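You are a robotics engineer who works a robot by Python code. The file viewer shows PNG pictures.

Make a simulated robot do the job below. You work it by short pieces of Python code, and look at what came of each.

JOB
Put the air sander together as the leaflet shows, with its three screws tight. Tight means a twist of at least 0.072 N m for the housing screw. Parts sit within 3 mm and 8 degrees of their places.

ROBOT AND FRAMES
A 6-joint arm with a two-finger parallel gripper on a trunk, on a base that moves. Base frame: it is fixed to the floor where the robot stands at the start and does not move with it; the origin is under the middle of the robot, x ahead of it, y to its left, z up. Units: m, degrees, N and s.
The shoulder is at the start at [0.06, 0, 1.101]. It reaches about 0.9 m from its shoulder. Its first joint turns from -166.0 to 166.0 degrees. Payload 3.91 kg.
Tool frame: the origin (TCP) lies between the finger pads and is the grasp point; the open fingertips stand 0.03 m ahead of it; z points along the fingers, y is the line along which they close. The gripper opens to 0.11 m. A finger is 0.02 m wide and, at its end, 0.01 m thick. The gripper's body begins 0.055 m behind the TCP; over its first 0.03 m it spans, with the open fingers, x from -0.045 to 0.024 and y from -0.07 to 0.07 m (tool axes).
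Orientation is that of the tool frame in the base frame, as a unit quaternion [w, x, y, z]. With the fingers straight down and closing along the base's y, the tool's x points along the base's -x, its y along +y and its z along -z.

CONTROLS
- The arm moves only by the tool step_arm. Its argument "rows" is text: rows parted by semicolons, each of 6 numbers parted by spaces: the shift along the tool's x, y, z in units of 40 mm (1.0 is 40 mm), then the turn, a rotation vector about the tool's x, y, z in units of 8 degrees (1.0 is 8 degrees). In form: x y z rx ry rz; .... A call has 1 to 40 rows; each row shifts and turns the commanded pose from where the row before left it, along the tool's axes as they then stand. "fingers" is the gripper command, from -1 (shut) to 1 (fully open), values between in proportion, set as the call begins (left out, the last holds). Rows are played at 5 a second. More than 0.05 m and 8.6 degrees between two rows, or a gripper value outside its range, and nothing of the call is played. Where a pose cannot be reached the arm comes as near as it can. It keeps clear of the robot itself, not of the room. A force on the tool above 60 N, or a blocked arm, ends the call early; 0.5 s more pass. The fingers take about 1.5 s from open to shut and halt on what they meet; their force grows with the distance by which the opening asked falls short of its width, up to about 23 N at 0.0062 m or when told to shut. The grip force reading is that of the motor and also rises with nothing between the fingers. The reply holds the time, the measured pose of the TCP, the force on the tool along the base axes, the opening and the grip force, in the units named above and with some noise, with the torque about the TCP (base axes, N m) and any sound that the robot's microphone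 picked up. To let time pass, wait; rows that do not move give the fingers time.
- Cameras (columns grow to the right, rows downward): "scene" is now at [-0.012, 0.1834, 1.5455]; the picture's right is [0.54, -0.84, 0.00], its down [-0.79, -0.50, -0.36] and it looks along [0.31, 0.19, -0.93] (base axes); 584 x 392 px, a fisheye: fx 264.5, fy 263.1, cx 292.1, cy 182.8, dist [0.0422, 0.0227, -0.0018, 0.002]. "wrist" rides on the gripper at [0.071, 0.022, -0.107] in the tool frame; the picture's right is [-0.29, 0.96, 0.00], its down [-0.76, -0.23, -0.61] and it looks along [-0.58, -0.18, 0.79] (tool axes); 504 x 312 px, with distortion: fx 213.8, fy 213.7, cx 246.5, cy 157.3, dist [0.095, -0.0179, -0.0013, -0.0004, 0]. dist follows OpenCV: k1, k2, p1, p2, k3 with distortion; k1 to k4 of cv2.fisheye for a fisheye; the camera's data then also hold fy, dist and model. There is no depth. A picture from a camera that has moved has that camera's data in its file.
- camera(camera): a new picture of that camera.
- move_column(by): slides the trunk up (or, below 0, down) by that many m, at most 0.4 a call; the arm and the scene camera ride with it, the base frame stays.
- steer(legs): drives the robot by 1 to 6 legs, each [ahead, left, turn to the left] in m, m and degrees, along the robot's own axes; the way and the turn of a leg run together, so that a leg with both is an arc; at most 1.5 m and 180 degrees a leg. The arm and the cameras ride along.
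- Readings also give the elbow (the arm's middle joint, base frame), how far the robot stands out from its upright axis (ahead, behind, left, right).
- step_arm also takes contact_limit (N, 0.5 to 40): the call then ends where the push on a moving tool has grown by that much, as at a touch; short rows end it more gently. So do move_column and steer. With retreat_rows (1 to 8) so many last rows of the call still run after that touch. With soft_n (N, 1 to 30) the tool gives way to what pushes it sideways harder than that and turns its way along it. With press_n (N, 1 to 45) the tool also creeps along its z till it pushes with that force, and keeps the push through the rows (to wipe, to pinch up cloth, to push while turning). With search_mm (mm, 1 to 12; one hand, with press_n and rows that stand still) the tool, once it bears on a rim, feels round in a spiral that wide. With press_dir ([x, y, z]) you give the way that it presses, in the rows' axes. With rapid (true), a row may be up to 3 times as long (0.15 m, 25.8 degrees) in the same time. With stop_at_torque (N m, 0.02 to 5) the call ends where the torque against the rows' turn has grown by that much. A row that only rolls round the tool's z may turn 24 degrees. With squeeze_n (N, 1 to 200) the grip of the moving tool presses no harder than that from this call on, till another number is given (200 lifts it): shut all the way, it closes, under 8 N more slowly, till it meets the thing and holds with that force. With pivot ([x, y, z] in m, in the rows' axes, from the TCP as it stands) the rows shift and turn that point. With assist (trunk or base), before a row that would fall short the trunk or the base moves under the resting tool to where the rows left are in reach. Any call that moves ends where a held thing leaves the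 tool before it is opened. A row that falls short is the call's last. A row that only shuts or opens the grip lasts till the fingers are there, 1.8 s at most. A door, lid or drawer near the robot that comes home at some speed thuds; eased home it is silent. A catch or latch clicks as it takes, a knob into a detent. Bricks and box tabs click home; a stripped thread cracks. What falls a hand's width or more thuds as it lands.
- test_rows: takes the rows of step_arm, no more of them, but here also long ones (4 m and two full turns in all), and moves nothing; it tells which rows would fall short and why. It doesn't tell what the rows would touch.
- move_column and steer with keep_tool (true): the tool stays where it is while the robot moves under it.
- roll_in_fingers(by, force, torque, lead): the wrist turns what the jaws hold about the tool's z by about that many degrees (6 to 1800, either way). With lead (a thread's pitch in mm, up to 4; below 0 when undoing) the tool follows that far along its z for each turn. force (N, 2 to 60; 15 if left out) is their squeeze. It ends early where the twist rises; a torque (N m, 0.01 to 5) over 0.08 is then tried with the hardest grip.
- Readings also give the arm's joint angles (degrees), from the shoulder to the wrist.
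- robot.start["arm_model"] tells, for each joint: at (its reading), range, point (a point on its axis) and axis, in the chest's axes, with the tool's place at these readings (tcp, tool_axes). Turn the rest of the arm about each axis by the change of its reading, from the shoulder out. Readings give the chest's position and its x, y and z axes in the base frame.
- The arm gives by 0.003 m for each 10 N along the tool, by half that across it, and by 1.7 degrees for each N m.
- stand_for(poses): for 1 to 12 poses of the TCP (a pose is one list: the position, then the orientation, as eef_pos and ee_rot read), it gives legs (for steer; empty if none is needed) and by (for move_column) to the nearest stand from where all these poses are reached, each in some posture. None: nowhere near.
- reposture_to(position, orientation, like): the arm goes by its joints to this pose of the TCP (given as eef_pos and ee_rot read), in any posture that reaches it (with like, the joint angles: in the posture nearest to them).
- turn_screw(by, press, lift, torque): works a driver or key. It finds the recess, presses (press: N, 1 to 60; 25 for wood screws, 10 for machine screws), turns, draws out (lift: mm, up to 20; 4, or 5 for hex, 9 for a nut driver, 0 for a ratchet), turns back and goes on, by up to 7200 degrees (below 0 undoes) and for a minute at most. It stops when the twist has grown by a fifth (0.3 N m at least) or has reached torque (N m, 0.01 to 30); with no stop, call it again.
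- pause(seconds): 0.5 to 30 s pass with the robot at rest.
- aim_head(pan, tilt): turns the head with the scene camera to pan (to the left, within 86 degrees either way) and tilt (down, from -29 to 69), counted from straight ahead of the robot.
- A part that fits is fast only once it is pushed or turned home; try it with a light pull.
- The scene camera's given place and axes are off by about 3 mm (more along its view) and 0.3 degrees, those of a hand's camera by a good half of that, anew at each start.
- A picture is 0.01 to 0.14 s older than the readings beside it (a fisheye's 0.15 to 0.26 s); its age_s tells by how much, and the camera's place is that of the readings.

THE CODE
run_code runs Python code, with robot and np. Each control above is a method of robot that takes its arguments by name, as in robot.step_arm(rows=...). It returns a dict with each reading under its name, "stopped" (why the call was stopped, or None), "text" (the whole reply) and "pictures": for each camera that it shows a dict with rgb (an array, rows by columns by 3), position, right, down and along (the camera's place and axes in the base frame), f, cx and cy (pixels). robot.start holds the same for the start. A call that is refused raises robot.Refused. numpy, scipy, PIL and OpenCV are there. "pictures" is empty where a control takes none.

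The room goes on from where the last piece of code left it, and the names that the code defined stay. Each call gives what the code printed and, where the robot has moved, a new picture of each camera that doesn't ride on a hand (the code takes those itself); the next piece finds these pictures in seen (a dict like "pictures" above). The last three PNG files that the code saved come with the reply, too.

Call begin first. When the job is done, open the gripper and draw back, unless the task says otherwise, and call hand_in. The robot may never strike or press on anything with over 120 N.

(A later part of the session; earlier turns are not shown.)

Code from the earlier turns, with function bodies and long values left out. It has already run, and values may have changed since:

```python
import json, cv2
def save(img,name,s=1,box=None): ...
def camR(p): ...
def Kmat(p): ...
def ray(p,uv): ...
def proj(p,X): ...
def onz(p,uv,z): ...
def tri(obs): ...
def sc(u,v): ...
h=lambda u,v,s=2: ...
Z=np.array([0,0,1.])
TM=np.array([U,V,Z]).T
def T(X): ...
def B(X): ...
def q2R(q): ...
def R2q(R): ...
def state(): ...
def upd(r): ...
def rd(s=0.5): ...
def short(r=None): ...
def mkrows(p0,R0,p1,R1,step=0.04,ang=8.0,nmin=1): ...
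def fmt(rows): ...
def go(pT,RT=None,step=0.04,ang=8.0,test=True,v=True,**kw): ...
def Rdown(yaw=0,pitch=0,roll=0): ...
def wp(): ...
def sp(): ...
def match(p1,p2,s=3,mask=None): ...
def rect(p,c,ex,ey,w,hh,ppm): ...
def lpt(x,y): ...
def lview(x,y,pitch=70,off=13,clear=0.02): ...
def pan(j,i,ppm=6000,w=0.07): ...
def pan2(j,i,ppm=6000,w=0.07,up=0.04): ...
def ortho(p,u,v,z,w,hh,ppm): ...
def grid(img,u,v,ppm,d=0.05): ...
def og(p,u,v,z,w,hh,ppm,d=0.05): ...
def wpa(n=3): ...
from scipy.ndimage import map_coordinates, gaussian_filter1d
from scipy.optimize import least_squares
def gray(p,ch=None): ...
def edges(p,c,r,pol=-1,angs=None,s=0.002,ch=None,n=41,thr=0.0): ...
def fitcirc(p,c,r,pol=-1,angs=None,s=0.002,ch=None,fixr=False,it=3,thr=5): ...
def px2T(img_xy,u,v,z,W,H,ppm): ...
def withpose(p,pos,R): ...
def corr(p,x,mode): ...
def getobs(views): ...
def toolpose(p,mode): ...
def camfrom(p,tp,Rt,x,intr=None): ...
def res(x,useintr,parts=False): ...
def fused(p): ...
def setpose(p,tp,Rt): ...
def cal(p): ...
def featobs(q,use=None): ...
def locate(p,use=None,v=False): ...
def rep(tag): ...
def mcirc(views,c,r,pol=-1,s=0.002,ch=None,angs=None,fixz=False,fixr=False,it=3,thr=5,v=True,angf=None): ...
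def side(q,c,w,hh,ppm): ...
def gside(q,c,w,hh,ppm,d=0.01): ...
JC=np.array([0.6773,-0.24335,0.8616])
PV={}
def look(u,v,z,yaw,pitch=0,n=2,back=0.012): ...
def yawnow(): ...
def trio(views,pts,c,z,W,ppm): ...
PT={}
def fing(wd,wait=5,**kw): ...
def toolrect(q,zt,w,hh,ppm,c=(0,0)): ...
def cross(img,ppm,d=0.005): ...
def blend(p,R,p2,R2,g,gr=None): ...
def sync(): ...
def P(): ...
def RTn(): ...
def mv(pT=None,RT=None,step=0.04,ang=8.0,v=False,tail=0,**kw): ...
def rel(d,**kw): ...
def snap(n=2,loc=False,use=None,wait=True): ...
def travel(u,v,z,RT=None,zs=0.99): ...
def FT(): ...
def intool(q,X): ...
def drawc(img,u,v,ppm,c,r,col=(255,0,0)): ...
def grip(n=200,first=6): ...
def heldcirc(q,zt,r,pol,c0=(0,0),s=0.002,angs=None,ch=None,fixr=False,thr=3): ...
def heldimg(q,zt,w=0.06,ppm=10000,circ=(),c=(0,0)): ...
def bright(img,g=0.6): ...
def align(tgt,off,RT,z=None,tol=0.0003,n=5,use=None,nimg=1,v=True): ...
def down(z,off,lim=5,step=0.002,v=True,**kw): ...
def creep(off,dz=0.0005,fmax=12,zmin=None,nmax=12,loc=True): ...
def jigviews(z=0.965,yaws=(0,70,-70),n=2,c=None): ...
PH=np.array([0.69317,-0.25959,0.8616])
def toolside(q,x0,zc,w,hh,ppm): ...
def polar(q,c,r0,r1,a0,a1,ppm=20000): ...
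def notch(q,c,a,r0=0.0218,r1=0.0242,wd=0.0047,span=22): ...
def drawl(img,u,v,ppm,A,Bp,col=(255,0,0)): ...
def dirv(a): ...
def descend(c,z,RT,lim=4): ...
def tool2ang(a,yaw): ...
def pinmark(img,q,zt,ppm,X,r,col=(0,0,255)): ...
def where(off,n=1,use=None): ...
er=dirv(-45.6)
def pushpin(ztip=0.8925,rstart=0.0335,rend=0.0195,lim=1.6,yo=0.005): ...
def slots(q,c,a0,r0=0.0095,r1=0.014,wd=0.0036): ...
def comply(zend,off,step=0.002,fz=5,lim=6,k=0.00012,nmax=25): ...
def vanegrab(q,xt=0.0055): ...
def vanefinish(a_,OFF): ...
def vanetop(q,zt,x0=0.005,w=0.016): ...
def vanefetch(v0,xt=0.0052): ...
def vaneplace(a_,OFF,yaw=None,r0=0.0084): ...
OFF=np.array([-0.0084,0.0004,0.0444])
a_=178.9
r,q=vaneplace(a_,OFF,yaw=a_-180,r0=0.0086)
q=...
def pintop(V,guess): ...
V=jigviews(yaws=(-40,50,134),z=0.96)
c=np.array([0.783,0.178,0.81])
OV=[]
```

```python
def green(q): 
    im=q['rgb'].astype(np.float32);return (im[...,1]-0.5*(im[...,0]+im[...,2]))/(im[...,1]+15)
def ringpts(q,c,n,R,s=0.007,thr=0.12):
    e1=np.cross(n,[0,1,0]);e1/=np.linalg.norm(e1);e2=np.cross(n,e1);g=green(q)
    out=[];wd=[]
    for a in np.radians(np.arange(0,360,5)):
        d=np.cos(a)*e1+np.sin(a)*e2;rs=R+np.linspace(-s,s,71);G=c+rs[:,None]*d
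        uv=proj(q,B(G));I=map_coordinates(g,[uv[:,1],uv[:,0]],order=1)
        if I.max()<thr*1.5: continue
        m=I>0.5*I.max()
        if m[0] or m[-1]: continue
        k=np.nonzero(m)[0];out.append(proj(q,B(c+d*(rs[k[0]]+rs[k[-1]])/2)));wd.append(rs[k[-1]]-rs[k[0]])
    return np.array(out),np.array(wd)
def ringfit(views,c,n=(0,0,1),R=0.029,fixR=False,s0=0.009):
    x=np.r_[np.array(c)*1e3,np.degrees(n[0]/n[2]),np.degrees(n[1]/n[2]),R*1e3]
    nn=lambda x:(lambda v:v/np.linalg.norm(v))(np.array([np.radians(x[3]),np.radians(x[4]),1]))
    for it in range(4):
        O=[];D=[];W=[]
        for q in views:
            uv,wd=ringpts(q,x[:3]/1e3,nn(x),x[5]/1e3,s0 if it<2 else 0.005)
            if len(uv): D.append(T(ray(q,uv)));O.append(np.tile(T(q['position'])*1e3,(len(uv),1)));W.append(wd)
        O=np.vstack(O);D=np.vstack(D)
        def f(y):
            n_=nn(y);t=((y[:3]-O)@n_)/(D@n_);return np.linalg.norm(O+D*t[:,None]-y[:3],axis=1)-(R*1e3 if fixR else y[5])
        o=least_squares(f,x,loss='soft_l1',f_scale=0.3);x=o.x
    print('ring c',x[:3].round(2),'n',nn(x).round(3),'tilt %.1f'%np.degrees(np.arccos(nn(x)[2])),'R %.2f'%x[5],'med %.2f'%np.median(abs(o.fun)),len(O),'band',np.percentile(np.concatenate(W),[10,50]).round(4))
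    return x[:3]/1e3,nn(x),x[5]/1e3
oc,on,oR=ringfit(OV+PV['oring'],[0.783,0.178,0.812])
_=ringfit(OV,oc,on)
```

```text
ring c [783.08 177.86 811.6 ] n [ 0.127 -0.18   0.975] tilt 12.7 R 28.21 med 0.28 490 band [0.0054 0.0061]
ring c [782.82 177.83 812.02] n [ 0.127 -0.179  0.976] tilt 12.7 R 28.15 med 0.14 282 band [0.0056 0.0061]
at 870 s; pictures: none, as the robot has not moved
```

```python
oc=np.array([0.7829,0.17785,0.8122]);on=np.array([0.127,-0.18,0.9755]);on/=np.linalg.norm(on)
RO=Rdown(-54.8,-12.7);print(RO[:,2])
mv(np.r_[P()[:2],0.93]);fing(0.071,2)
mv(oc+on*0.1,RO);mv(oc+on*0.05,RO,step=0.01,contact_limit=4)
q=snap(2);c1,_,_=ringfit([q],oc,on,0.0282,True,0.006);print(intool(q,oc),intool(q,c1))
mv(oc+on*0.034,RO,step=0.003,contact_limit=2.5);q=snap(2);print(intool(q,oc))
r=mv(oc+on*0.0275,RO,step=0.001,contact_limit=2.5);q=snap(2);print(intool(q,oc),FT())
zt=intool(q,oc)[2];img=bright(heldimg(q,zt,0.1,8000),0.8);drawc(img,0,0,8000,[0,0.0003],0.0282);save(img,'a.png')
```

```text
[-0.1267  0.1796 -0.9755]
ring c [783.55 177.63 810.99] n [ 0.121 -0.182  0.976] tilt 12.7 R 28.20 med 0.06 72 band [0.0053 0.0057]
[-0.0012  0.0007  0.0491] [-0.002   0.0011  0.0501]
[-0.0011 -0.0007  0.0337]
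[-0.0008 -0.0012  0.0281] [-0.1777 -0.146   0.43  ]
at 884 s; pictures: scene, a.png
```

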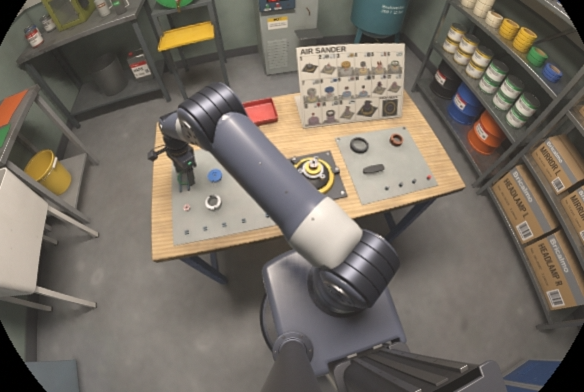

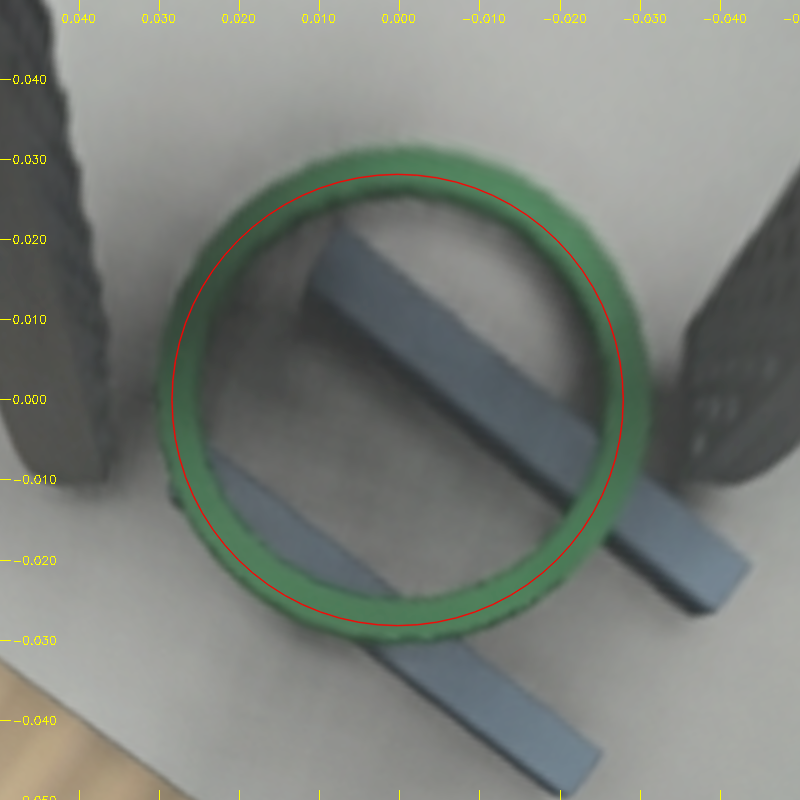

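```python
r=rel(RTn()@np.array([-0.0005,-0.0008,0.0013]),step=0.0007,contact_limit=2.5);q=snap(1);print(intool(q,oc),FT())
grip(n=12,first=4)
rel(on*0.01,step=0.002,contact_limit=5);rel([0,0,0.05],step=0.01)
def heldring(q,zt=0.027,c0=(0,0)):
    qq=setpose(q['raw'],B([0,0,0]),TM@Rdown(0))
    c,n,R=ringfit([qq],[-c0[0],c0[1],-zt],(0,0,1),0.0281,True,0.006);return Rdown(0).T@c,Rdown(0).T@n
q=snap(3);print(heldring(q));short()
img=bright(heldimg(q,0.027,0.1,8000),0.8);drawc(img,0,0,8000,[0,0.0003],0.0282);save(img,'a.png')
```

```text
[-0.0001 -0.0001  0.0277] [-0.098   0.0878 -0.12  ]
t 889.0 TCP(T) [0.7873 0.1722 0.8391] z [-0.125  0.18  -0.976] x [-0.567  0.794  0.219] F [0.6 0.  0.8] M [0.01 0.03 0.01] w 0.0609 gf 10.4 J [-33.6, 72.0, 0.0, 50.4, 14.9, 58.4, 81.1]  
   >> mean force: [0.09, 0.07, 0.58] | joints allow a turn about the tool's z of: [90.0, -250.0]
ring c [ -0.54   0.59 -26.37] n [ 0.014 -0.008  1.   ] tilt 0.9 R 28.10 med 0.07 68 band [0.0047 0.0054]
(array([0.0005, 0.0006, 0.0264]), array([-0.0145, -0.0076, -0.9999]))
t 892.4 TCP(T) [0.7871 0.1707 0.8975] z [-0.123  0.181 -0.976] x [-0.567  0.794  0.219] F [ 0.2 -0.4  0.3] M [-0.    0.02  0.  ] w 0.0609 gf 10.9 J [-33.4, 65.7, 0.0, 51.9, 14.2, 63.0, 82.3]  
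   >> mean force: [-0.08, 0.07, -0.42]
at 892 s; pictures: scene, a.png
```

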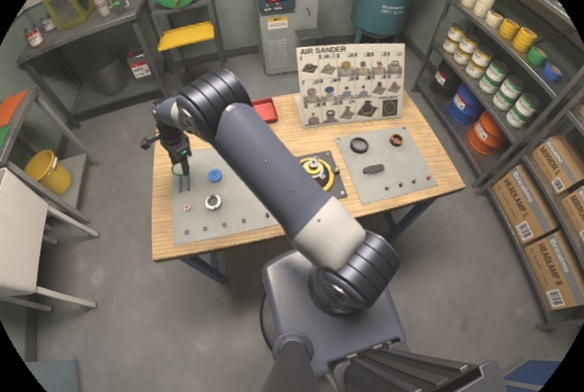

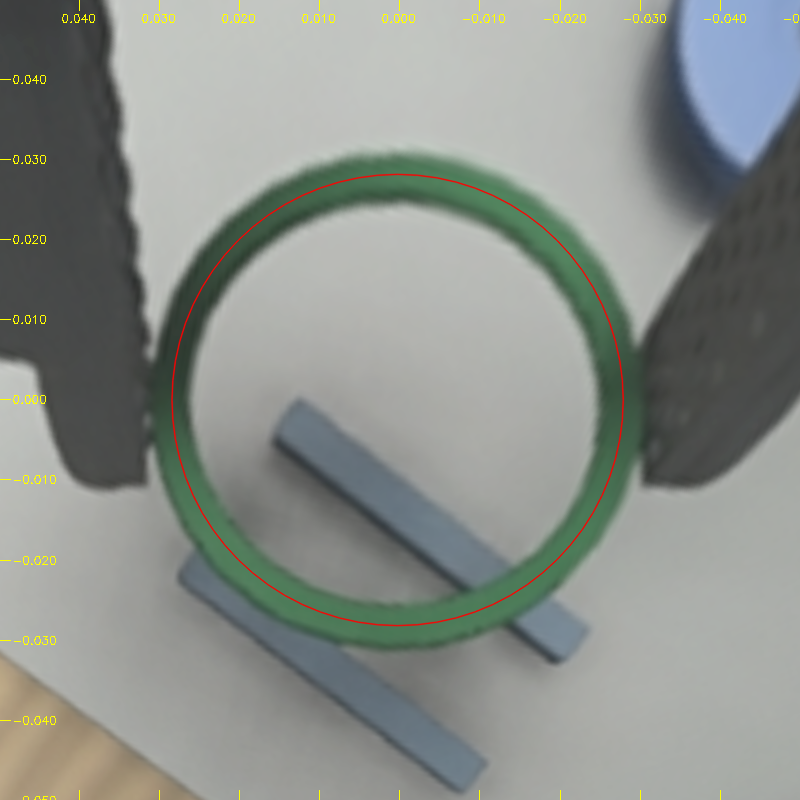

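```python
OFF=np.array([0.0003,0.0005,0.0267]);RJ=Rdown(-30.6);cP=np.array([0.67685,-0.2431,0.8736])
mv(np.r_[P()[:2],0.97],RJ)
travel(cP[0],cP[1],0.955,RJ,zs=0.97)
q=align(cP,OFF,RJ,z=0.92,n=2,tol=0.0006);print(heldring(q))
r=down(0.879,OFF,lim=2,step=0.002)
q=align(cP,OFF,RJ,z=0.878,n=6,tol=0.0003,nimg=1)
q=snap(2,True);save(bright(heldimg(q,q['TP'][2]-0.8736,0.1,8000),0.8),'a.png')
```

```text
align [ 676.17 -242.99  926.55] err [ 0.68 -0.11 -6.55] rot [ 0.11 -0.04  0.31] ['b1', 'b3', 'c1', 'l1', 'l2', 'l3'] 0.02
 align [ 677.51 -242.58  919.16] err [-0.66 -0.52  0.84] rot [-0.3   0.07 -0.18] ['b1', 'b3', 'c1', 'l1', 'l2', 'l3'] 0.05
ring c [ -0.33   0.49 -26.81] n [ 0.005 -0.017  1.   ] tilt 1.0 R 28.10 med 0.08 63 band [0.0051 0.0057]
(array([0.0003, 0.0005, 0.0268]), array([-0.0046, -0.0169, -0.9998]))
 down: pt [ 677.5 -242.7  878.9] read [ 677.5 -242.6  878.8] F [-0.2 -0.4  0.2] 
 align [ 677.31 -241.96  879.08] err [-0.46 -1.14 -1.08] rot [-0.34  0.03 -0.15] ['b1', 'b2', 'b3', 'c1', 'l1', 'l3'] 0.09
 align [ 676.32 -243.39  877.74] err [0.53 0.29 0.26] rot [ 0.13 -0.1  -0.18] ['b1', 'b2', 'b3', 'c1', 'l1', 'l3'] 0.07
 align [ 676.98 -243.04  878.24] err [-0.13 -0.06 -0.24] rot [ 0.16 -0.07 -0.19] ['b1', 'b2', 'b3', 'c1', 'l1'] 0.07
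at 907 s; pictures: scene, a.png
```

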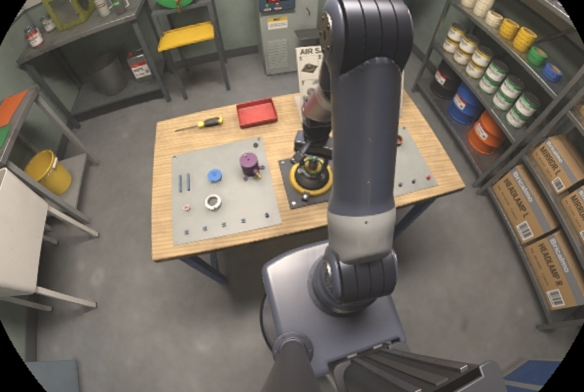

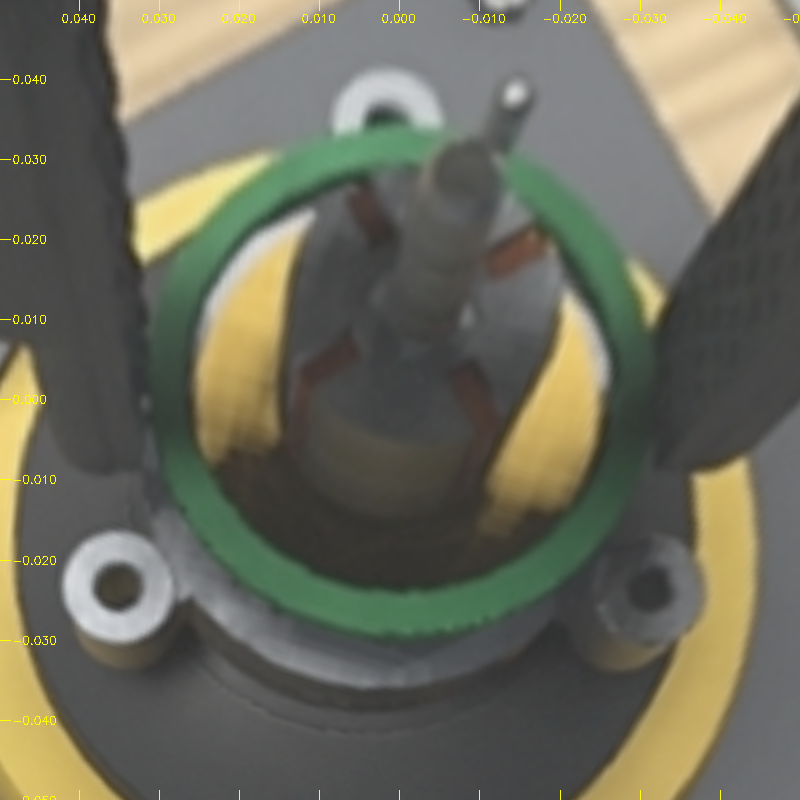

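```python
r=down(0.864,OFF,lim=2,step=0.0007)
q=where(OFF,2);print(heldring(q))
save(bright(heldimg(q,OFF[2],0.1,8000),0.8),'a.png')
```

```text
t 911.7 TCP(T) [ 0.6763 -0.2441  0.8921] z [ 0.    -0.003 -1.   ] x [-0.862  0.507 -0.002] F [ 0.4 -1.2  2.2] M [ 0.03 -0.02  0.  ] w 0.0609 gf 10.8 J [6.6, 40.9, 0.0, 107.4, -0.1, 31.7, 24.7] STOP stopped in row 21: the force on the tool changed by as much as was asked; the commanded pose now lies on the row's line, as far along as the tool got
   >> joints allow a turn about the tool's z of: [140.0, -190.0] | stopped in row 21: the force on the tool changed by as much as was asked; the commanded pose now lies on the row's line, as far along as the tool got
 down: pt [ 677.  -243.1  865.4] read [ 676.2 -243.6  865.4] F [ 0.4 -1.2  2.2] STOP
 where [ 676.84 -243.9   864.99] F [-0.4 -0.1  2. ] M [0.04 0.01 0.03] ['b1', 'b3', 'c1', 'l1'] 0.06
ring c [ -0.85   0.39 -26.38] n [ 0.131 -0.087  0.987] tilt 9.1 R 28.10 med 0.14 28 band [0.0049 0.0066]
(array([0.0008, 0.0004, 0.0264]), array([-0.1314, -0.0873, -0.9875]))
at 912 s; pictures: scene, a.png
```

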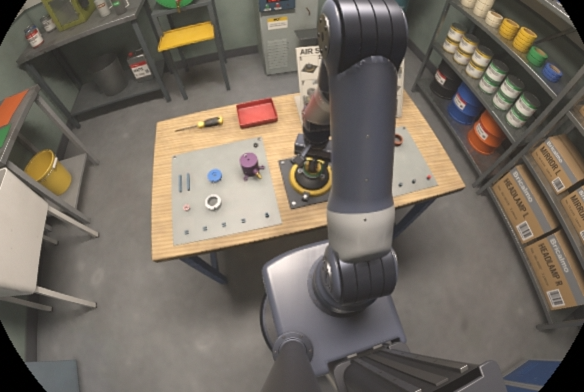

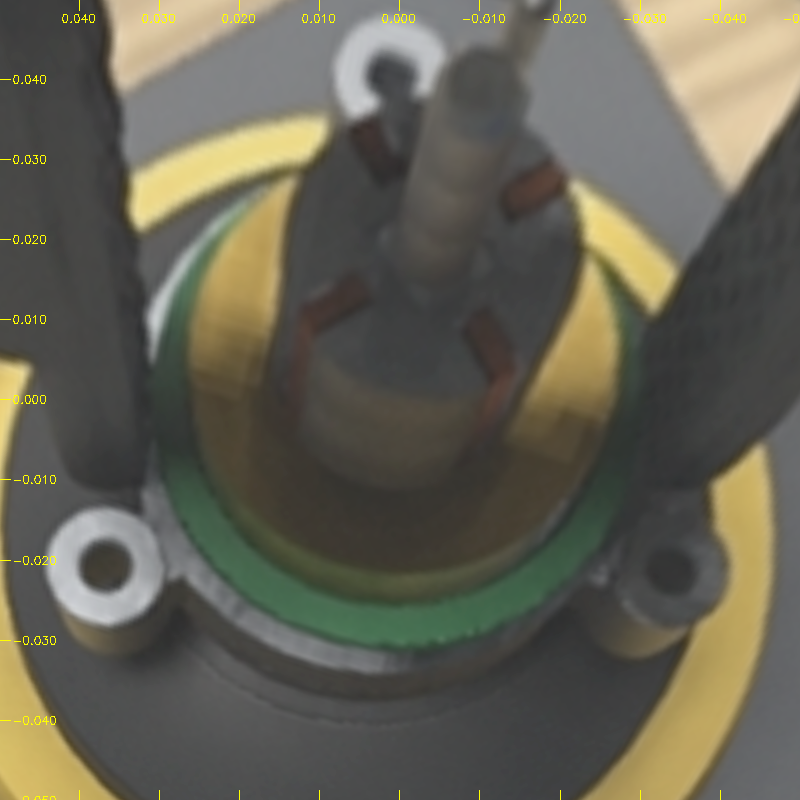

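```python
rel([0,0,0.0008],tail=1)
fing(0.067,6);short()
rel([0,0,0.06],step=0.008,contact_limit=4)
fing(0.09,3,squeeze_n=200)
V=jigviews(yaws=(-40,50,134),z=0.96)
save(np.vstack([np.hstack([og(q,*JC[:2],0.864,0.08,0.08,5500,0.01) for q in V]),np.hstack([og(q,*PH[:2],0.8985,0.04,0.04,11000,0.01) for q in V])]),'a.png')
ringfit(V,[*JC[:2],0.864],s0=0.005);PTOP=pintop(V,[0.689,-0.2595,0.8985]);mcirc(V,[*JC[:2],0.8736],0.025,0,fixz=True,s=0.001)
```

```text
t 914.3 TCP(T) [ 0.6788 -0.2455  0.8933] z [-0.003 -0.003 -1.   ] x [-0.862  0.507  0.001] F [-0.7  0.1 -0.3] M [-0.02 -0.01  0.01] w 0.0674 gf 0.0 J [6.5, 40.9, 0.0, 107.2, -0.3, 32.1, 24.9]  
   >> mean force: [0.3, -0.02, 0.15] | joints allow a turn about the tool's z of: [140.0, -190.0]
ring c [ 678.   -244.27  866.76] n [0.005 0.023 1.   ] tilt 1.4 R 28.07 med 0.34 148 band [0.0036 0.005 ]
pin top [ 690.3 -260.6  899. ] r 21.6 ang -53.0 [0.13 0.19 0.16]
circle c [ 677.41 -243.59  873.6 ] r 25.19 n 180 med 0.09
at 926 s; pictures: scene, a.png
```

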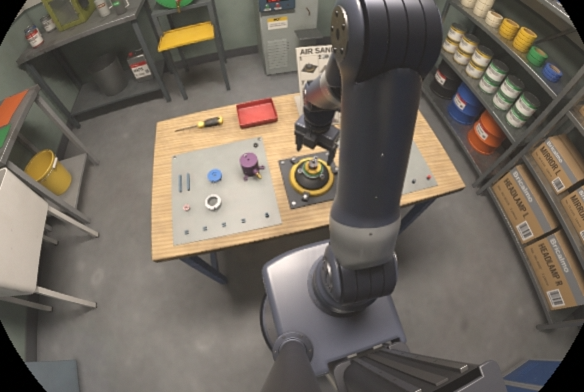

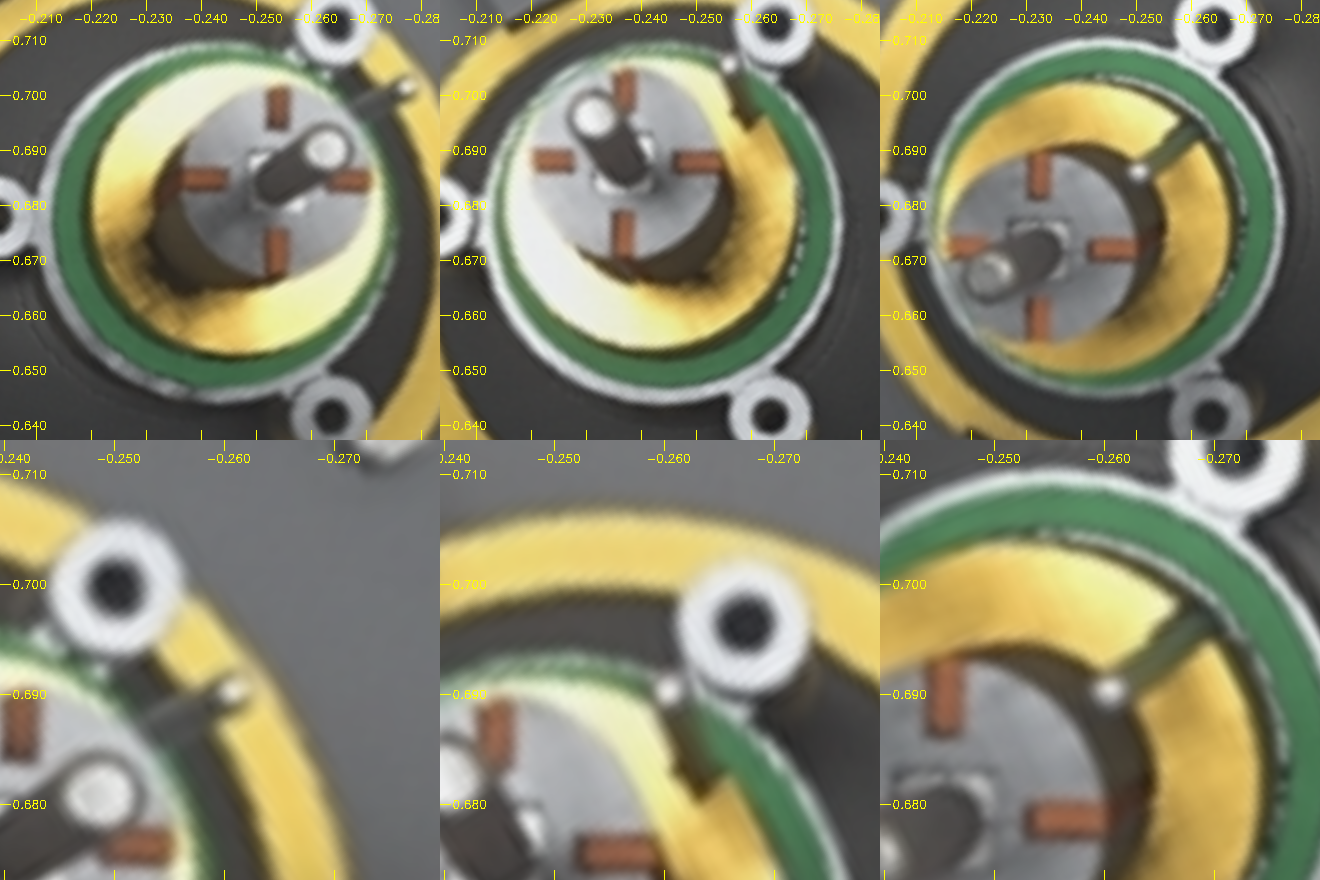

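```python
for q in PV['cyl']:
    f=fitcirc(q,PT['cyl'],0.025,-1);print(notch(q,f['c'],-171),end=' ')
    g=fitcirc(q,PT['cyl']+[0.002,0.0003,0],0.0177,1);print((g['c']-f['c'])*1e3,g['r'],f['r'])
c=np.array([0.6607,0.0881,0.8227]);RG=Rdown(9)
fing(0.066,2)
travel(c[0],c[1],0.875,RG,zs=0.96)
q=descend(c,0.842,RG);zs=[q['TP'][2],P()[2]]
f=heldcirc(q,np.mean(zs)-c[2],0.025,0,thr=2);print(f['t'],f['r'],f['e'])
grip();q=snap(1);zs+=[q['TP'][2]];ZT=np.mean(zs)-c[2];print(ZT)
rel([0,0,0.02],step=0.005);rel([0,0,0.08])
q=snap(3);f=heldcirc(q,ZT,0.025,0,angs=np.r_[-60:60:3,120:170:3,190:240:3],thr=2);print(f['t'],f['r'],f['e'],notch(f['q'],f['c'],180))
g=heldcirc(q,ZT,0.0177,0,c0=(f['t'][0]-0.0022,f['t'][1]),thr=2);print(g['t'],g['r'],g['e'])
save(bright(heldimg(q,ZT,0.08,10000,circ=[f,g]),0.8),'a.png')
```

```text
(np.float64(-170.875), np.float64(0.004516039439535328)) [2.517  0.4639 0.    ] 0.01788986734857124 0.0254401351674443
(np.float64(-170.6875), np.float64(0.004365504791550816)) [2.4248 0.4634 0.    ] 0.01787568066088046 0.02538875230752722
(np.float64(-171.375), np.float64(0.0050178215994836975)) [2.4266 0.3476 0.    ] 0.0181206586841092 0.025192280099106887
at [0.6615 0.088  0.8419] [0.661 0.088 0.842] F [-0.2 -0.4  0.4]
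[0.0008 0.0003 0.0193] 0.025106287984871214 0.10930757437626129
t 940.9 TCP(T) [0.6602 0.0875 0.8416] z [-0.004 -0.005 -1.   ] x [-0.988 -0.156  0.005] F [-1.3  0.3 -0.2] M [ 0.01 -0.02 -0.02] w 0.0495 gf 21.9 J [-39.3, 55.3, 0.0, 88.4, 0.0, 36.6, 31.0]  
   >> mean force: [0.27, 0.19, 0.17] | joints allow a turn about the tool's z of: [140.0, -200.0]
0.019157859261766164
[-0.0002  0.0002  0.0192] 0.02520171169463798 0.07809396719499727 (np.float64(178.25), np.float64(0.003913900847597284))
[-0.0025  0.0002  0.0192] 0.01834200286501645 0.05899221664625552
at 944 s; pictures: scene, a.png
```

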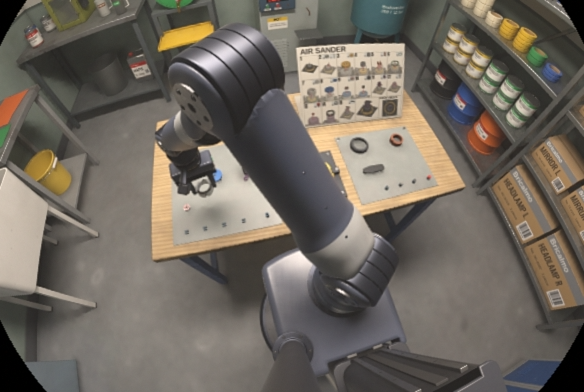

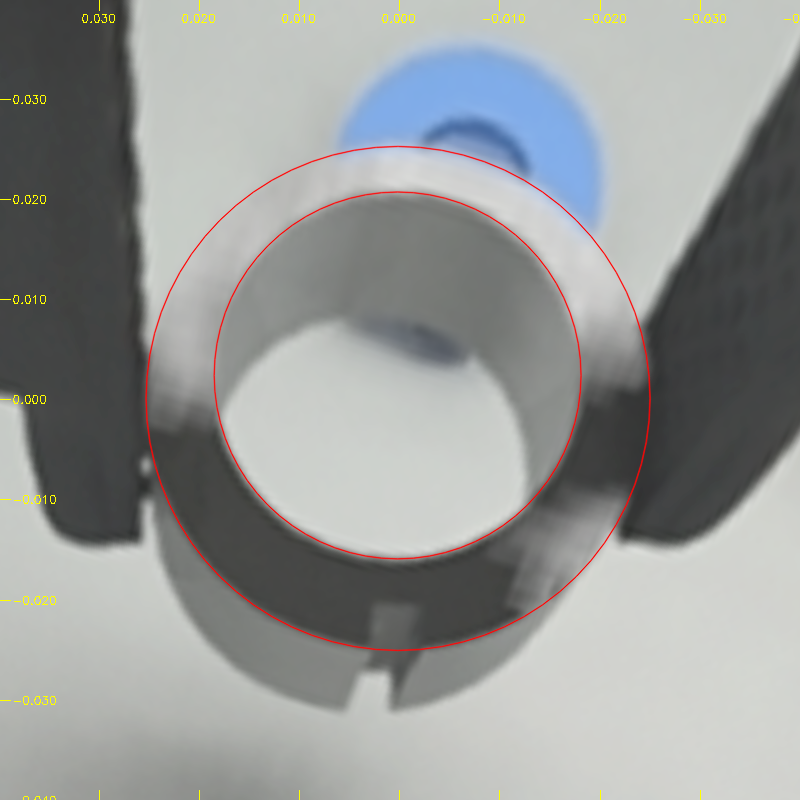

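```python
OFF=np.array([-0.0001,0.00025,ZT+0.02]);RJ=Rdown(134.7)
tg=PTOP-0.0229*er
mv(np.r_[P()[:2],0.97],Rdown(60))
travel(tg[0],tg[1],0.96,RJ,zs=0.97)
q=align(tg,OFF,RJ,z=0.915,n=2,tol=0.001)
r=down(0.902,OFF,lim=2.5)
q=align(tg,OFF,RJ,z=0.9015,n=6,tol=0.0004)
q=snap(2,True);a=bright(heldimg(q,OFF[2],0.04,15000,c=(0.022,0)),0.8)
r=down(0.8948,OFF,lim=2,step=0.0007);q=where(OFF,2)
save(np.hstack([a,bright(heldimg(q,OFF[2],0.04,15000,c=(0.022,0)),0.8)]),'a.png')
```

```text
align [ 674.11 -242.99  919.39] err [ 0.17 -1.23 -4.39] rot [-0.1   0.03 -0.16] ['b1', 'b3', 'c1', 'l2', 'l3'] 0.08
 align [ 673.79 -244.15  916.29] err [ 0.49 -0.07 -1.29] rot [-0.11  0.04 -0.18] ['b1', 'b3', 'c1', 'l2', 'l3'] 0.04
 down: pt [ 673.8 -244.3  902.1] read [ 673.4 -244.7  902.6] F [ 0.3 -0.7 -1.2] 
 align [ 673.92 -244.14  902.3 ] err [ 0.36 -0.08 -0.8 ] rot [-0.1   0.05 -0.17] ['b1', 'b3', 'c1', 'l2'] 0.05
 down: pt [ 673.8 -244.2  894.8] read [ 672.7 -245.   894.5] F [-0.2 -0.4 -0.7] 
 where [ 673.51 -243.97  892.92] F [-0.2 -0.2 -1.8] M [-0.    0.02 -0.02] ['b1', 'b3', 'b4', 'c1', 'c3', 'l2'] 0.10
at 957 s; pictures: scene, a.png
```

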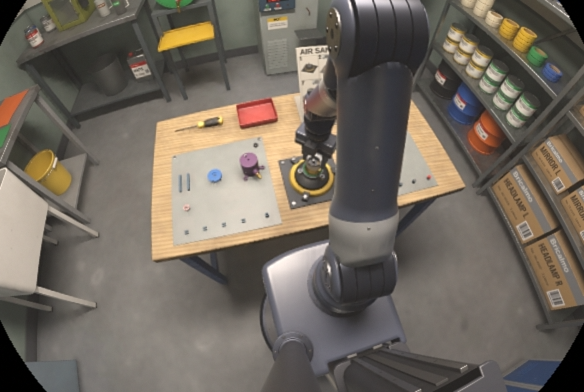

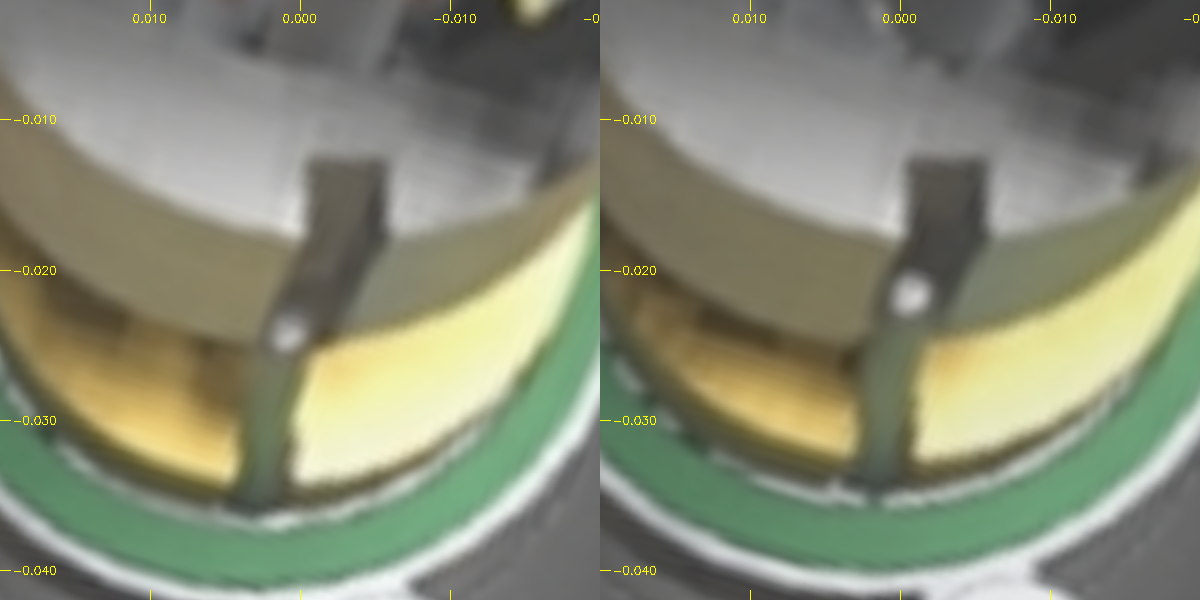

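```python
rel([0,0,0.0015],tail=1)
tg=np.array([0.6773,-0.24345,0])
mv(np.r_[(tg-RJ@OFF)[:2],P()[2]],step=0.0005,contact_limit=3)
q=align(tg,OFF,RJ,z=0.8948,n=6,tol=0.0003)
q=snap(2,True);a=bright(heldimg(q,OFF[2],0.04,15000,c=(0.022,0)),0.8)
r=down(0.886,OFF,lim=2.5,step=0.0007);q=where(OFF,2)
save(np.hstack([a,bright(heldimg(q,ZT,0.075,8000),0.8)]),'a.png')
```

```text
align [ 678.14 -243.51  895.84] err [-0.84  0.06 -1.04] rot [-0.1   0.01 -0.2 ] ['b1', 'b3', 'b4', 'c1', 'c3', 'l2'] 0.07
 align [ 677.03 -243.41  894.08] err [ 0.27 -0.04  0.72] rot [-0.13 -0.   -0.19] ['b1', 'b3', 'b4', 'c1', 'l2'] 0.08
 down: pt [ 677.  -243.4  886.2] read [ 676.  -243.8  887.7] F [ 0.1 -0.  -1.2] 
 where [ 676.95 -242.47  885.98] F [-0.1  0.4 -1.4] M [-0.03  0.01 -0.01] ['b1', 'b3', 'b4', 'c1', 'l2'] 0.03
at 965 s; pictures: scene, a.png
```

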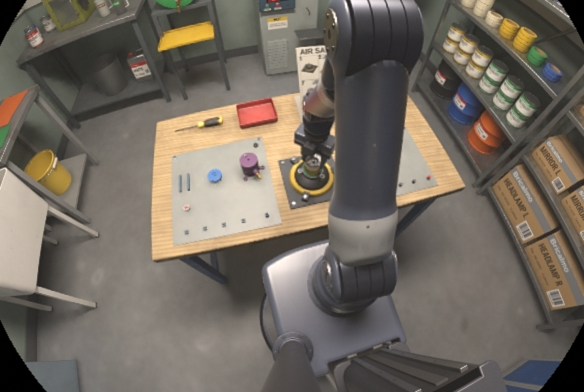

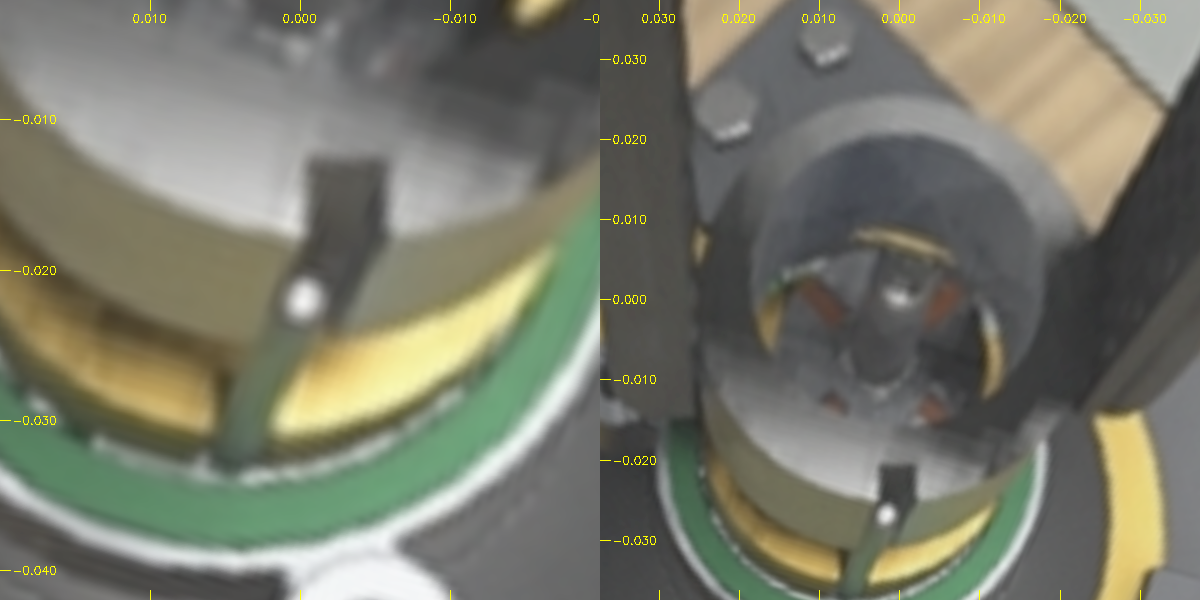

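```python
rel([0.0002,-0.0006,-0.001])
r=down(0.8755,OFF,lim=2.5,step=0.001)
q=align(tg,OFF,RJ,z=0.8755,n=5,tol=0.0003)
r=down(0.872,OFF,lim=3,step=0.0005);q=where(OFF,2)
save(bright(heldimg(q,ZT,0.08,10000),0.8),'a.png')
```

```text
down: pt [ 677.2 -243.6  875.5] read [ 677.8 -245.3  875.5] F [-0.4  0.6 -1.7] 
 align [ 677.31 -243.96  875.22] err [-0.01  0.51  0.28] rot [-0.11 -0.03 -0.24] ['b1', 'c1', 'l2'] 0.05
 align [ 677.36 -243.95  875.05] err [-0.06  0.5   0.45] rot [-0.14  0.   -0.22] ['b1', 'b3', 'c1', 'l2'] 0.04
 align [ 677.35 -243.95  875.07] err [-0.05  0.5   0.43] rot [-0.13 -0.   -0.23] ['b1', 'b3', 'c1', 'l2'] 0.04
 align [ 677.58 -243.14  876.31] err [-0.28 -0.31 -0.81] rot [-0.13 -0.02 -0.18] ['b1', 'b3', 'c1', 'c3', 'l2'] 0.08
 align [ 676.98 -243.56  875.45] err [0.32 0.11 0.05] rot [-0.11  0.01 -0.19] ['b1', 'b3', 'c1', 'l2'] 0.05
t 974.0 TCP(T) [ 0.6775 -0.2428  0.9127] z [-0.001  0.001 -1.   ] x [ 0.704 -0.71  -0.002] F [ 0.1  0.1 -1.5] M [-0.02 -0.03  0.01] w 0.0495 gf 22.6 J [6.7, 37.7, 0.0, 107.4, 0.3, 34.9, -141.0] STOP stopped in row 7: the force on the tool changed by as much as was asked; the commanded pose now lies on the row's line, as far along as the tool got
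   >> joints allow a turn about the tool's z of: [310.0, -30.0] | stopped in row 7: the force on the tool changed by as much as was asked; the commanded pose now lies on the row's line, as far along as the tool got
 down: pt [ 677.  -243.6  873.5] read [ 677.3 -242.9  873.5] F [ 0.1  0.1 -1.5] STOP
 where [ 677.07 -242.99  873.38] F [-0.   0.3 -1.5] M [ 0.02 -0.02 -0.03] ['b1', 'b3', 'b4', 'c1', 'c3', 'l2'] 0.06
at 975 s; pictures: scene, a.png
```

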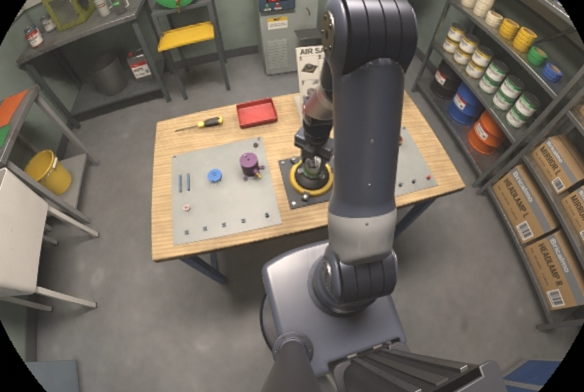

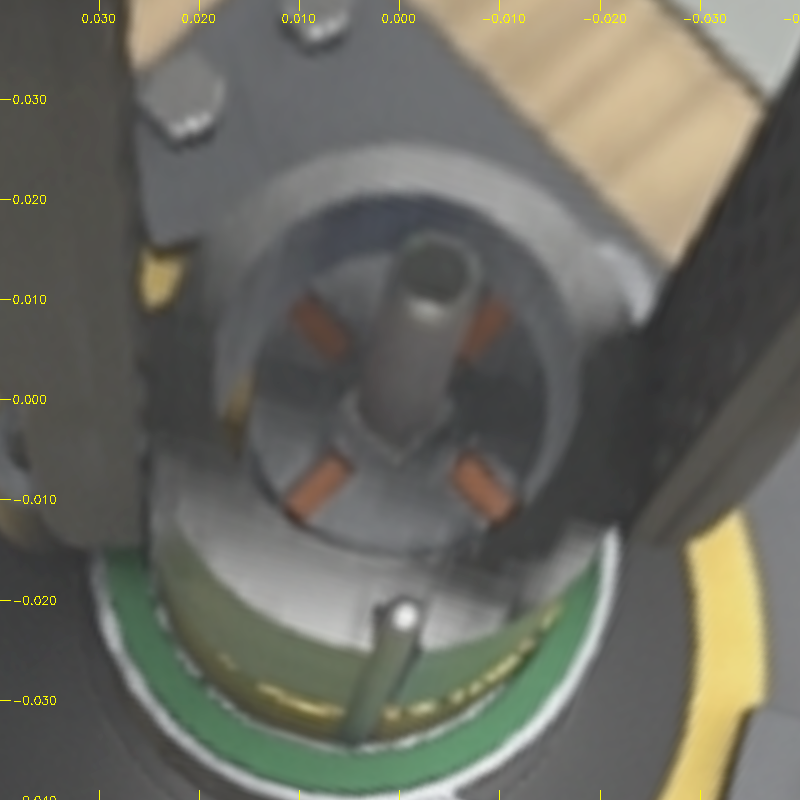

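```python
r=creep(OFF,dz=0.0004,fmax=0.5,nmax=4)
fing(0.06,6);short()
rel([0,0,0.05],step=0.008,contact_limit=4)
fing(0.09,3)
V=jigviews(yaws=(134,50,-40),z=0.962)
save(np.vstack([np.hstack([og(q,*JC[:2],0.8936,0.08,0.08,5500,0.01) for q in V]),np.hstack([og(q,*PH[:2],0.8985,0.04,0.04,11000,0.01) for q in V])]),'a.png')
PTOP=pintop(V,[0.694,-0.2605,0.8985]);cC,_=mcirc(V,[*JC[:2],0.8936],0.025,0,s=0.001)
```

```text
cmd z 873.1 [ 677.09 -242.98  873.31] n5 F [-0.4 -0.3 -1.4] M [ 0.01 -0.    0.02] w 0.0495 
  cmd z 872.7 [ 677.67 -242.77  872.95] n4 F [-0.5  0.1  0.4] M [-0.03  0.   -0.02] w 0.0495 
  cmd z 872.4 [ 677.43 -242.49  873.02] n5 F [-0.  -0.1  1.4] M [-0.08 -0.05  0.04] w 0.0495 
t 978.8 TCP(T) [ 0.6771 -0.2432  0.9124] z [-0.001  0.001 -1.   ] x [ 0.706 -0.708 -0.002] F [-0.4  1.   0. ] M [ 0.02 -0.04 -0.01] w 0.0593 gf 0.1 J [6.5, 37.8, 0.0, 107.4, 0.0, 34.7, -140.6]  
   >> mean force: [0.21, -0.03, 0.39] | joints allow a turn about the tool's z of: [310.0, -30.0]
pin top [ 694.3 -259.9  898.9] r 23.7 ang -44.1 [0.08 0.07 0.07]
circle c [ 677.58 -242.81  893.68] r 25.18 n 179 med 0.09
at 990 s; pictures: scene, a.png
```

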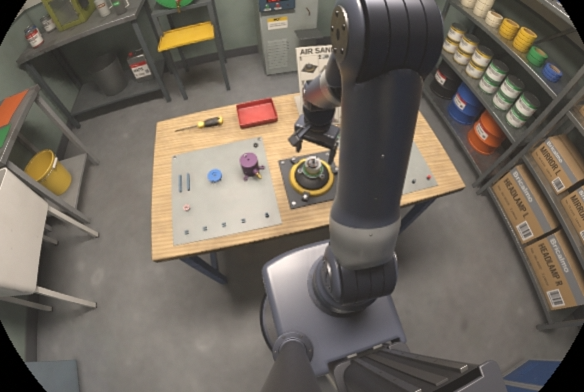

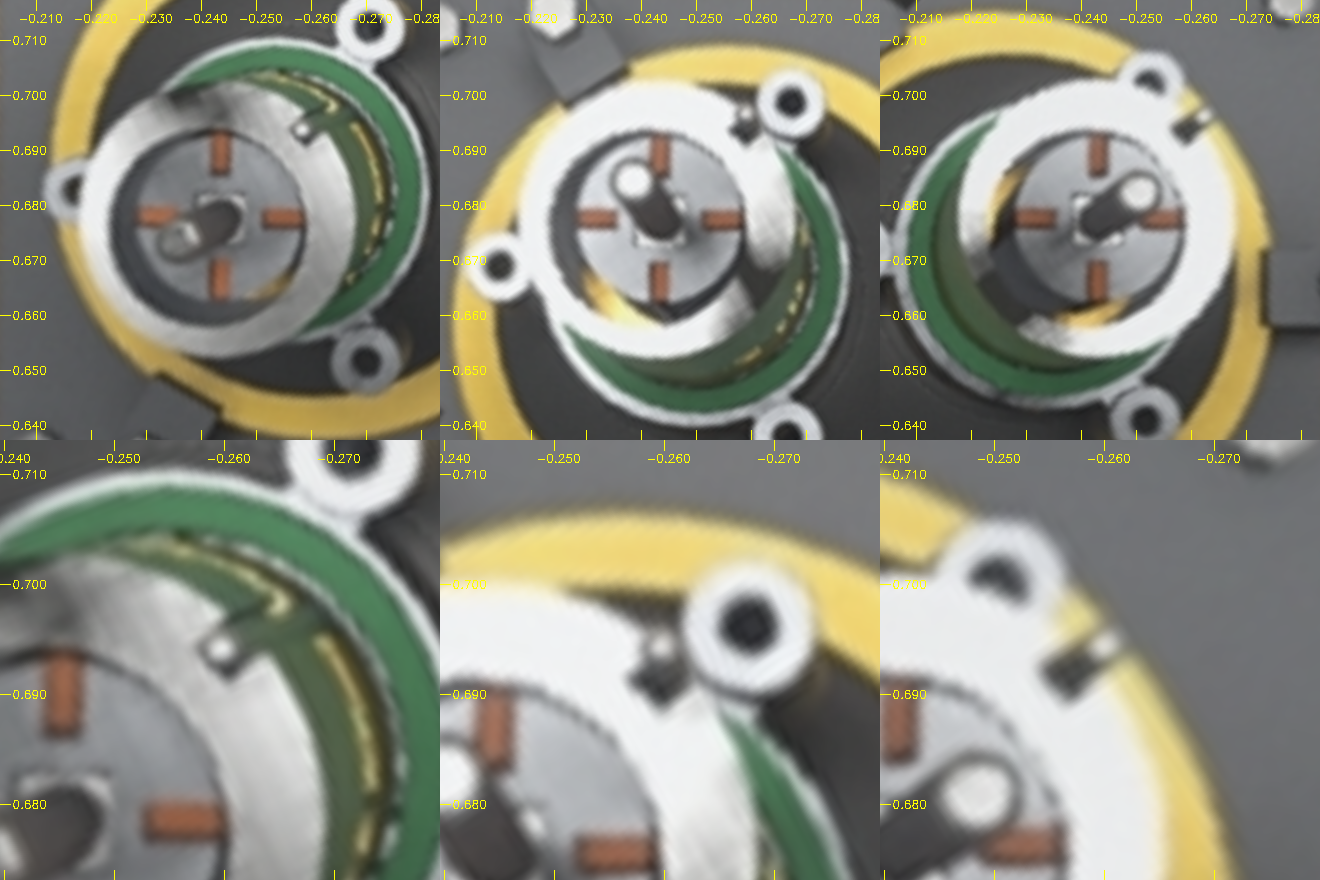

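```python
for q in PV['rear']:
    f=fitcirc(q,PT['rear'],0.025,0);print(notch(q,f['c'],162),end=' ')
c=np.array([0.7629,0.0731,0.8169]);RG=Rdown(-18.2)
fing(0.064,2)
mv([0.7,-0.1,0.97],Rdown(30))
travel(c[0],c[1],0.875,RG,zs=0.97)
q=descend(c,0.8417,RG);zs=[q['TP'][2],P()[2]]
f=heldcirc(q,np.mean(zs)-c[2],0.025,0,angs=np.r_[-100:100:3],thr=2);print(f['t'],f['r'],f['e'])
a=bright(heldimg(q,np.mean(zs)-c[2],0.08,8000,circ=[f]),0.8)
grip();q=snap(1);zs+=[q['TP'][2]];ZT=np.mean(zs)-c[2];print(ZT)
rel([0,0,0.02],step=0.005);rel([0,0,0.08])
q=snap(3);f=heldcirc(q,ZT,0.025,0,angs=np.r_[-70:70:3,120:170:3,190:240:3],thr=2);print(f['t'],f['r'],f['e'],notch(f['q'],f['c'],180))
save(np.hstack([a,bright(heldimg(q,ZT,0.08,8000,circ=[f]),0.8)]),'a.png')
```

```text
(np.float64(161.6875), np.float64(0.005268712679457882)) (np.float64(161.5625), np.float64(0.004566217655530165)) (np.float64(161.625), np.float64(0.004516039439535328)) at [0.7617 0.0724 0.8422] [0.7624 0.0728 0.8419] F [-0.  -0.1 -0.1]
[-0.0012  0.001   0.0252] 0.02508280098807897 0.0542593930130085
t 1005.7 TCP(T) [0.7618 0.0722 0.8421] z [-0.002 -0.006 -1.   ] x [-0.949  0.314 -0.   ] F [-0.   0.4 -0.3] M [-0.02 -0.01 -0.01] w 0.0492 gf 22.3 J [-31.1, 62.1, 0.0, 71.7, -0.2, 46.4, 50.2]  
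   >> mean force: [0.07, -0.06, -0.09] | joints allow a turn about the tool's z of: [120.0, -220.0]
0.024652796119318143
[0.0001 0.0005 0.0247] 0.02594849091512175 0.2571588017841707 (np.float64(178.9375), np.float64(0.004064435495581795))
at 1009 s; pictures: scene, a.png
```

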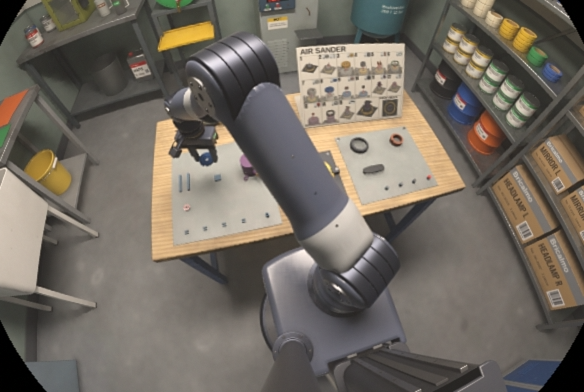

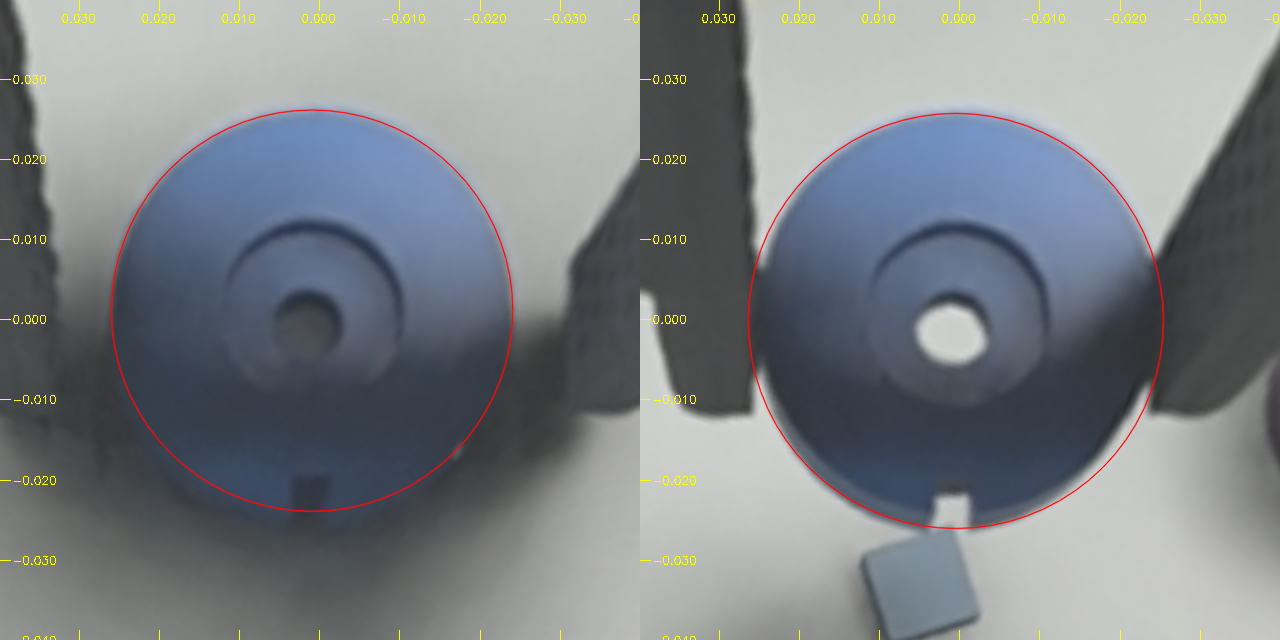

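```python
f=heldcirc(q,ZT,0.025,0,angs=np.r_[-70:70:2],thr=2,fixr=True,c0=(-0.0008,0.0003),s=0.0012);print(f['t'],f['e'])
g=heldcirc(q,ZT,0.0114,1,angs=np.r_[-80:80:3],thr=1,c0=(-0.0008,0.0003),s=0.001);print(g['t'],g['r'],g['e'],notch(f['q'],f['c'],180,0.0208,0.0225))
OFF=np.array([-0.0008,0.0003,ZT+0.0065]);RJ=Rdown(135.6);tg=np.array([0.67735,-0.24335,0])
mv(np.r_[P()[:2],0.97],Rdown(60))
travel(tg[0],tg[1],0.955,RJ,zs=0.97)
q=align(tg,OFF,RJ,z=0.914,n=6,tol=0.0003)
r=down(0.9015,OFF,lim=2.5,step=0.001);q=where(OFF,2)
save(bright(heldimg(q,ZT,0.08,10000),0.8),'a.png')
```

```text
[-0.001   0.0002  0.0247] 0.04569483839409437
[-0.0006  0.0004  0.0247] 0.011648633719273431 0.04284310915925009 (np.float64(178.0725075528701), np.float64(0.003817451633057047))
 align [ 677.67 -242.39  922.86] err [-0.32 -0.96 -8.86] rot [ 0.02  0.05 -0.06] ['b1', 'b3', 'c1', 'l2', 'l3'] 0.05
 align [ 676.75 -244.12  913.2 ] err [0.6  0.77 0.8 ] rot [-0.02  0.04 -0.08] ['b1', 'b3', 'b4', 'c1', 'c3', 'l2'] 0.11
 align [ 677.05 -242.96  914.16] err [ 0.3  -0.39 -0.16] rot [-0.01  0.04 -0.09] ['b1', 'b3', 'b4', 'c3', 'l2', 'l3'] 0.11
 align [ 677.39 -243.68  913.8 ] err [-0.04  0.33  0.2 ] rot [ 0.01  0.08 -0.04] ['b3', 'b4', 'c1', 'l2', 'l3'] 0.11
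 align [ 677.99 -243.36  914.32] err [-0.64  0.01 -0.32] rot [ 0.02  0.05 -0.09] ['b1', 'b3', 'b4', 'c1', 'l2'] 0.08
 align [ 676.57 -242.53  914.6 ] err [ 0.78 -0.82 -0.6 ] rot [-0.01  0.06 -0.08] ['b1', 'b3', 'b4', 'c1', 'c3', 'l2', 'l3'] 0.04
 down: pt [ 676.7 -242.8  901.4] read [ 677.1 -243.8  900.6] F [-0.2 -0.1 -0.6] 
 where [ 676.61 -242.75  900.54] F [ 0.3 -0.1 -0.5] M [ 0.02 -0.04  0.01] ['b1', 'b3', 'b4', 'c1', 'c3', 'l2'] 0.06
at 1025 s; pictures: scene, a.png
```

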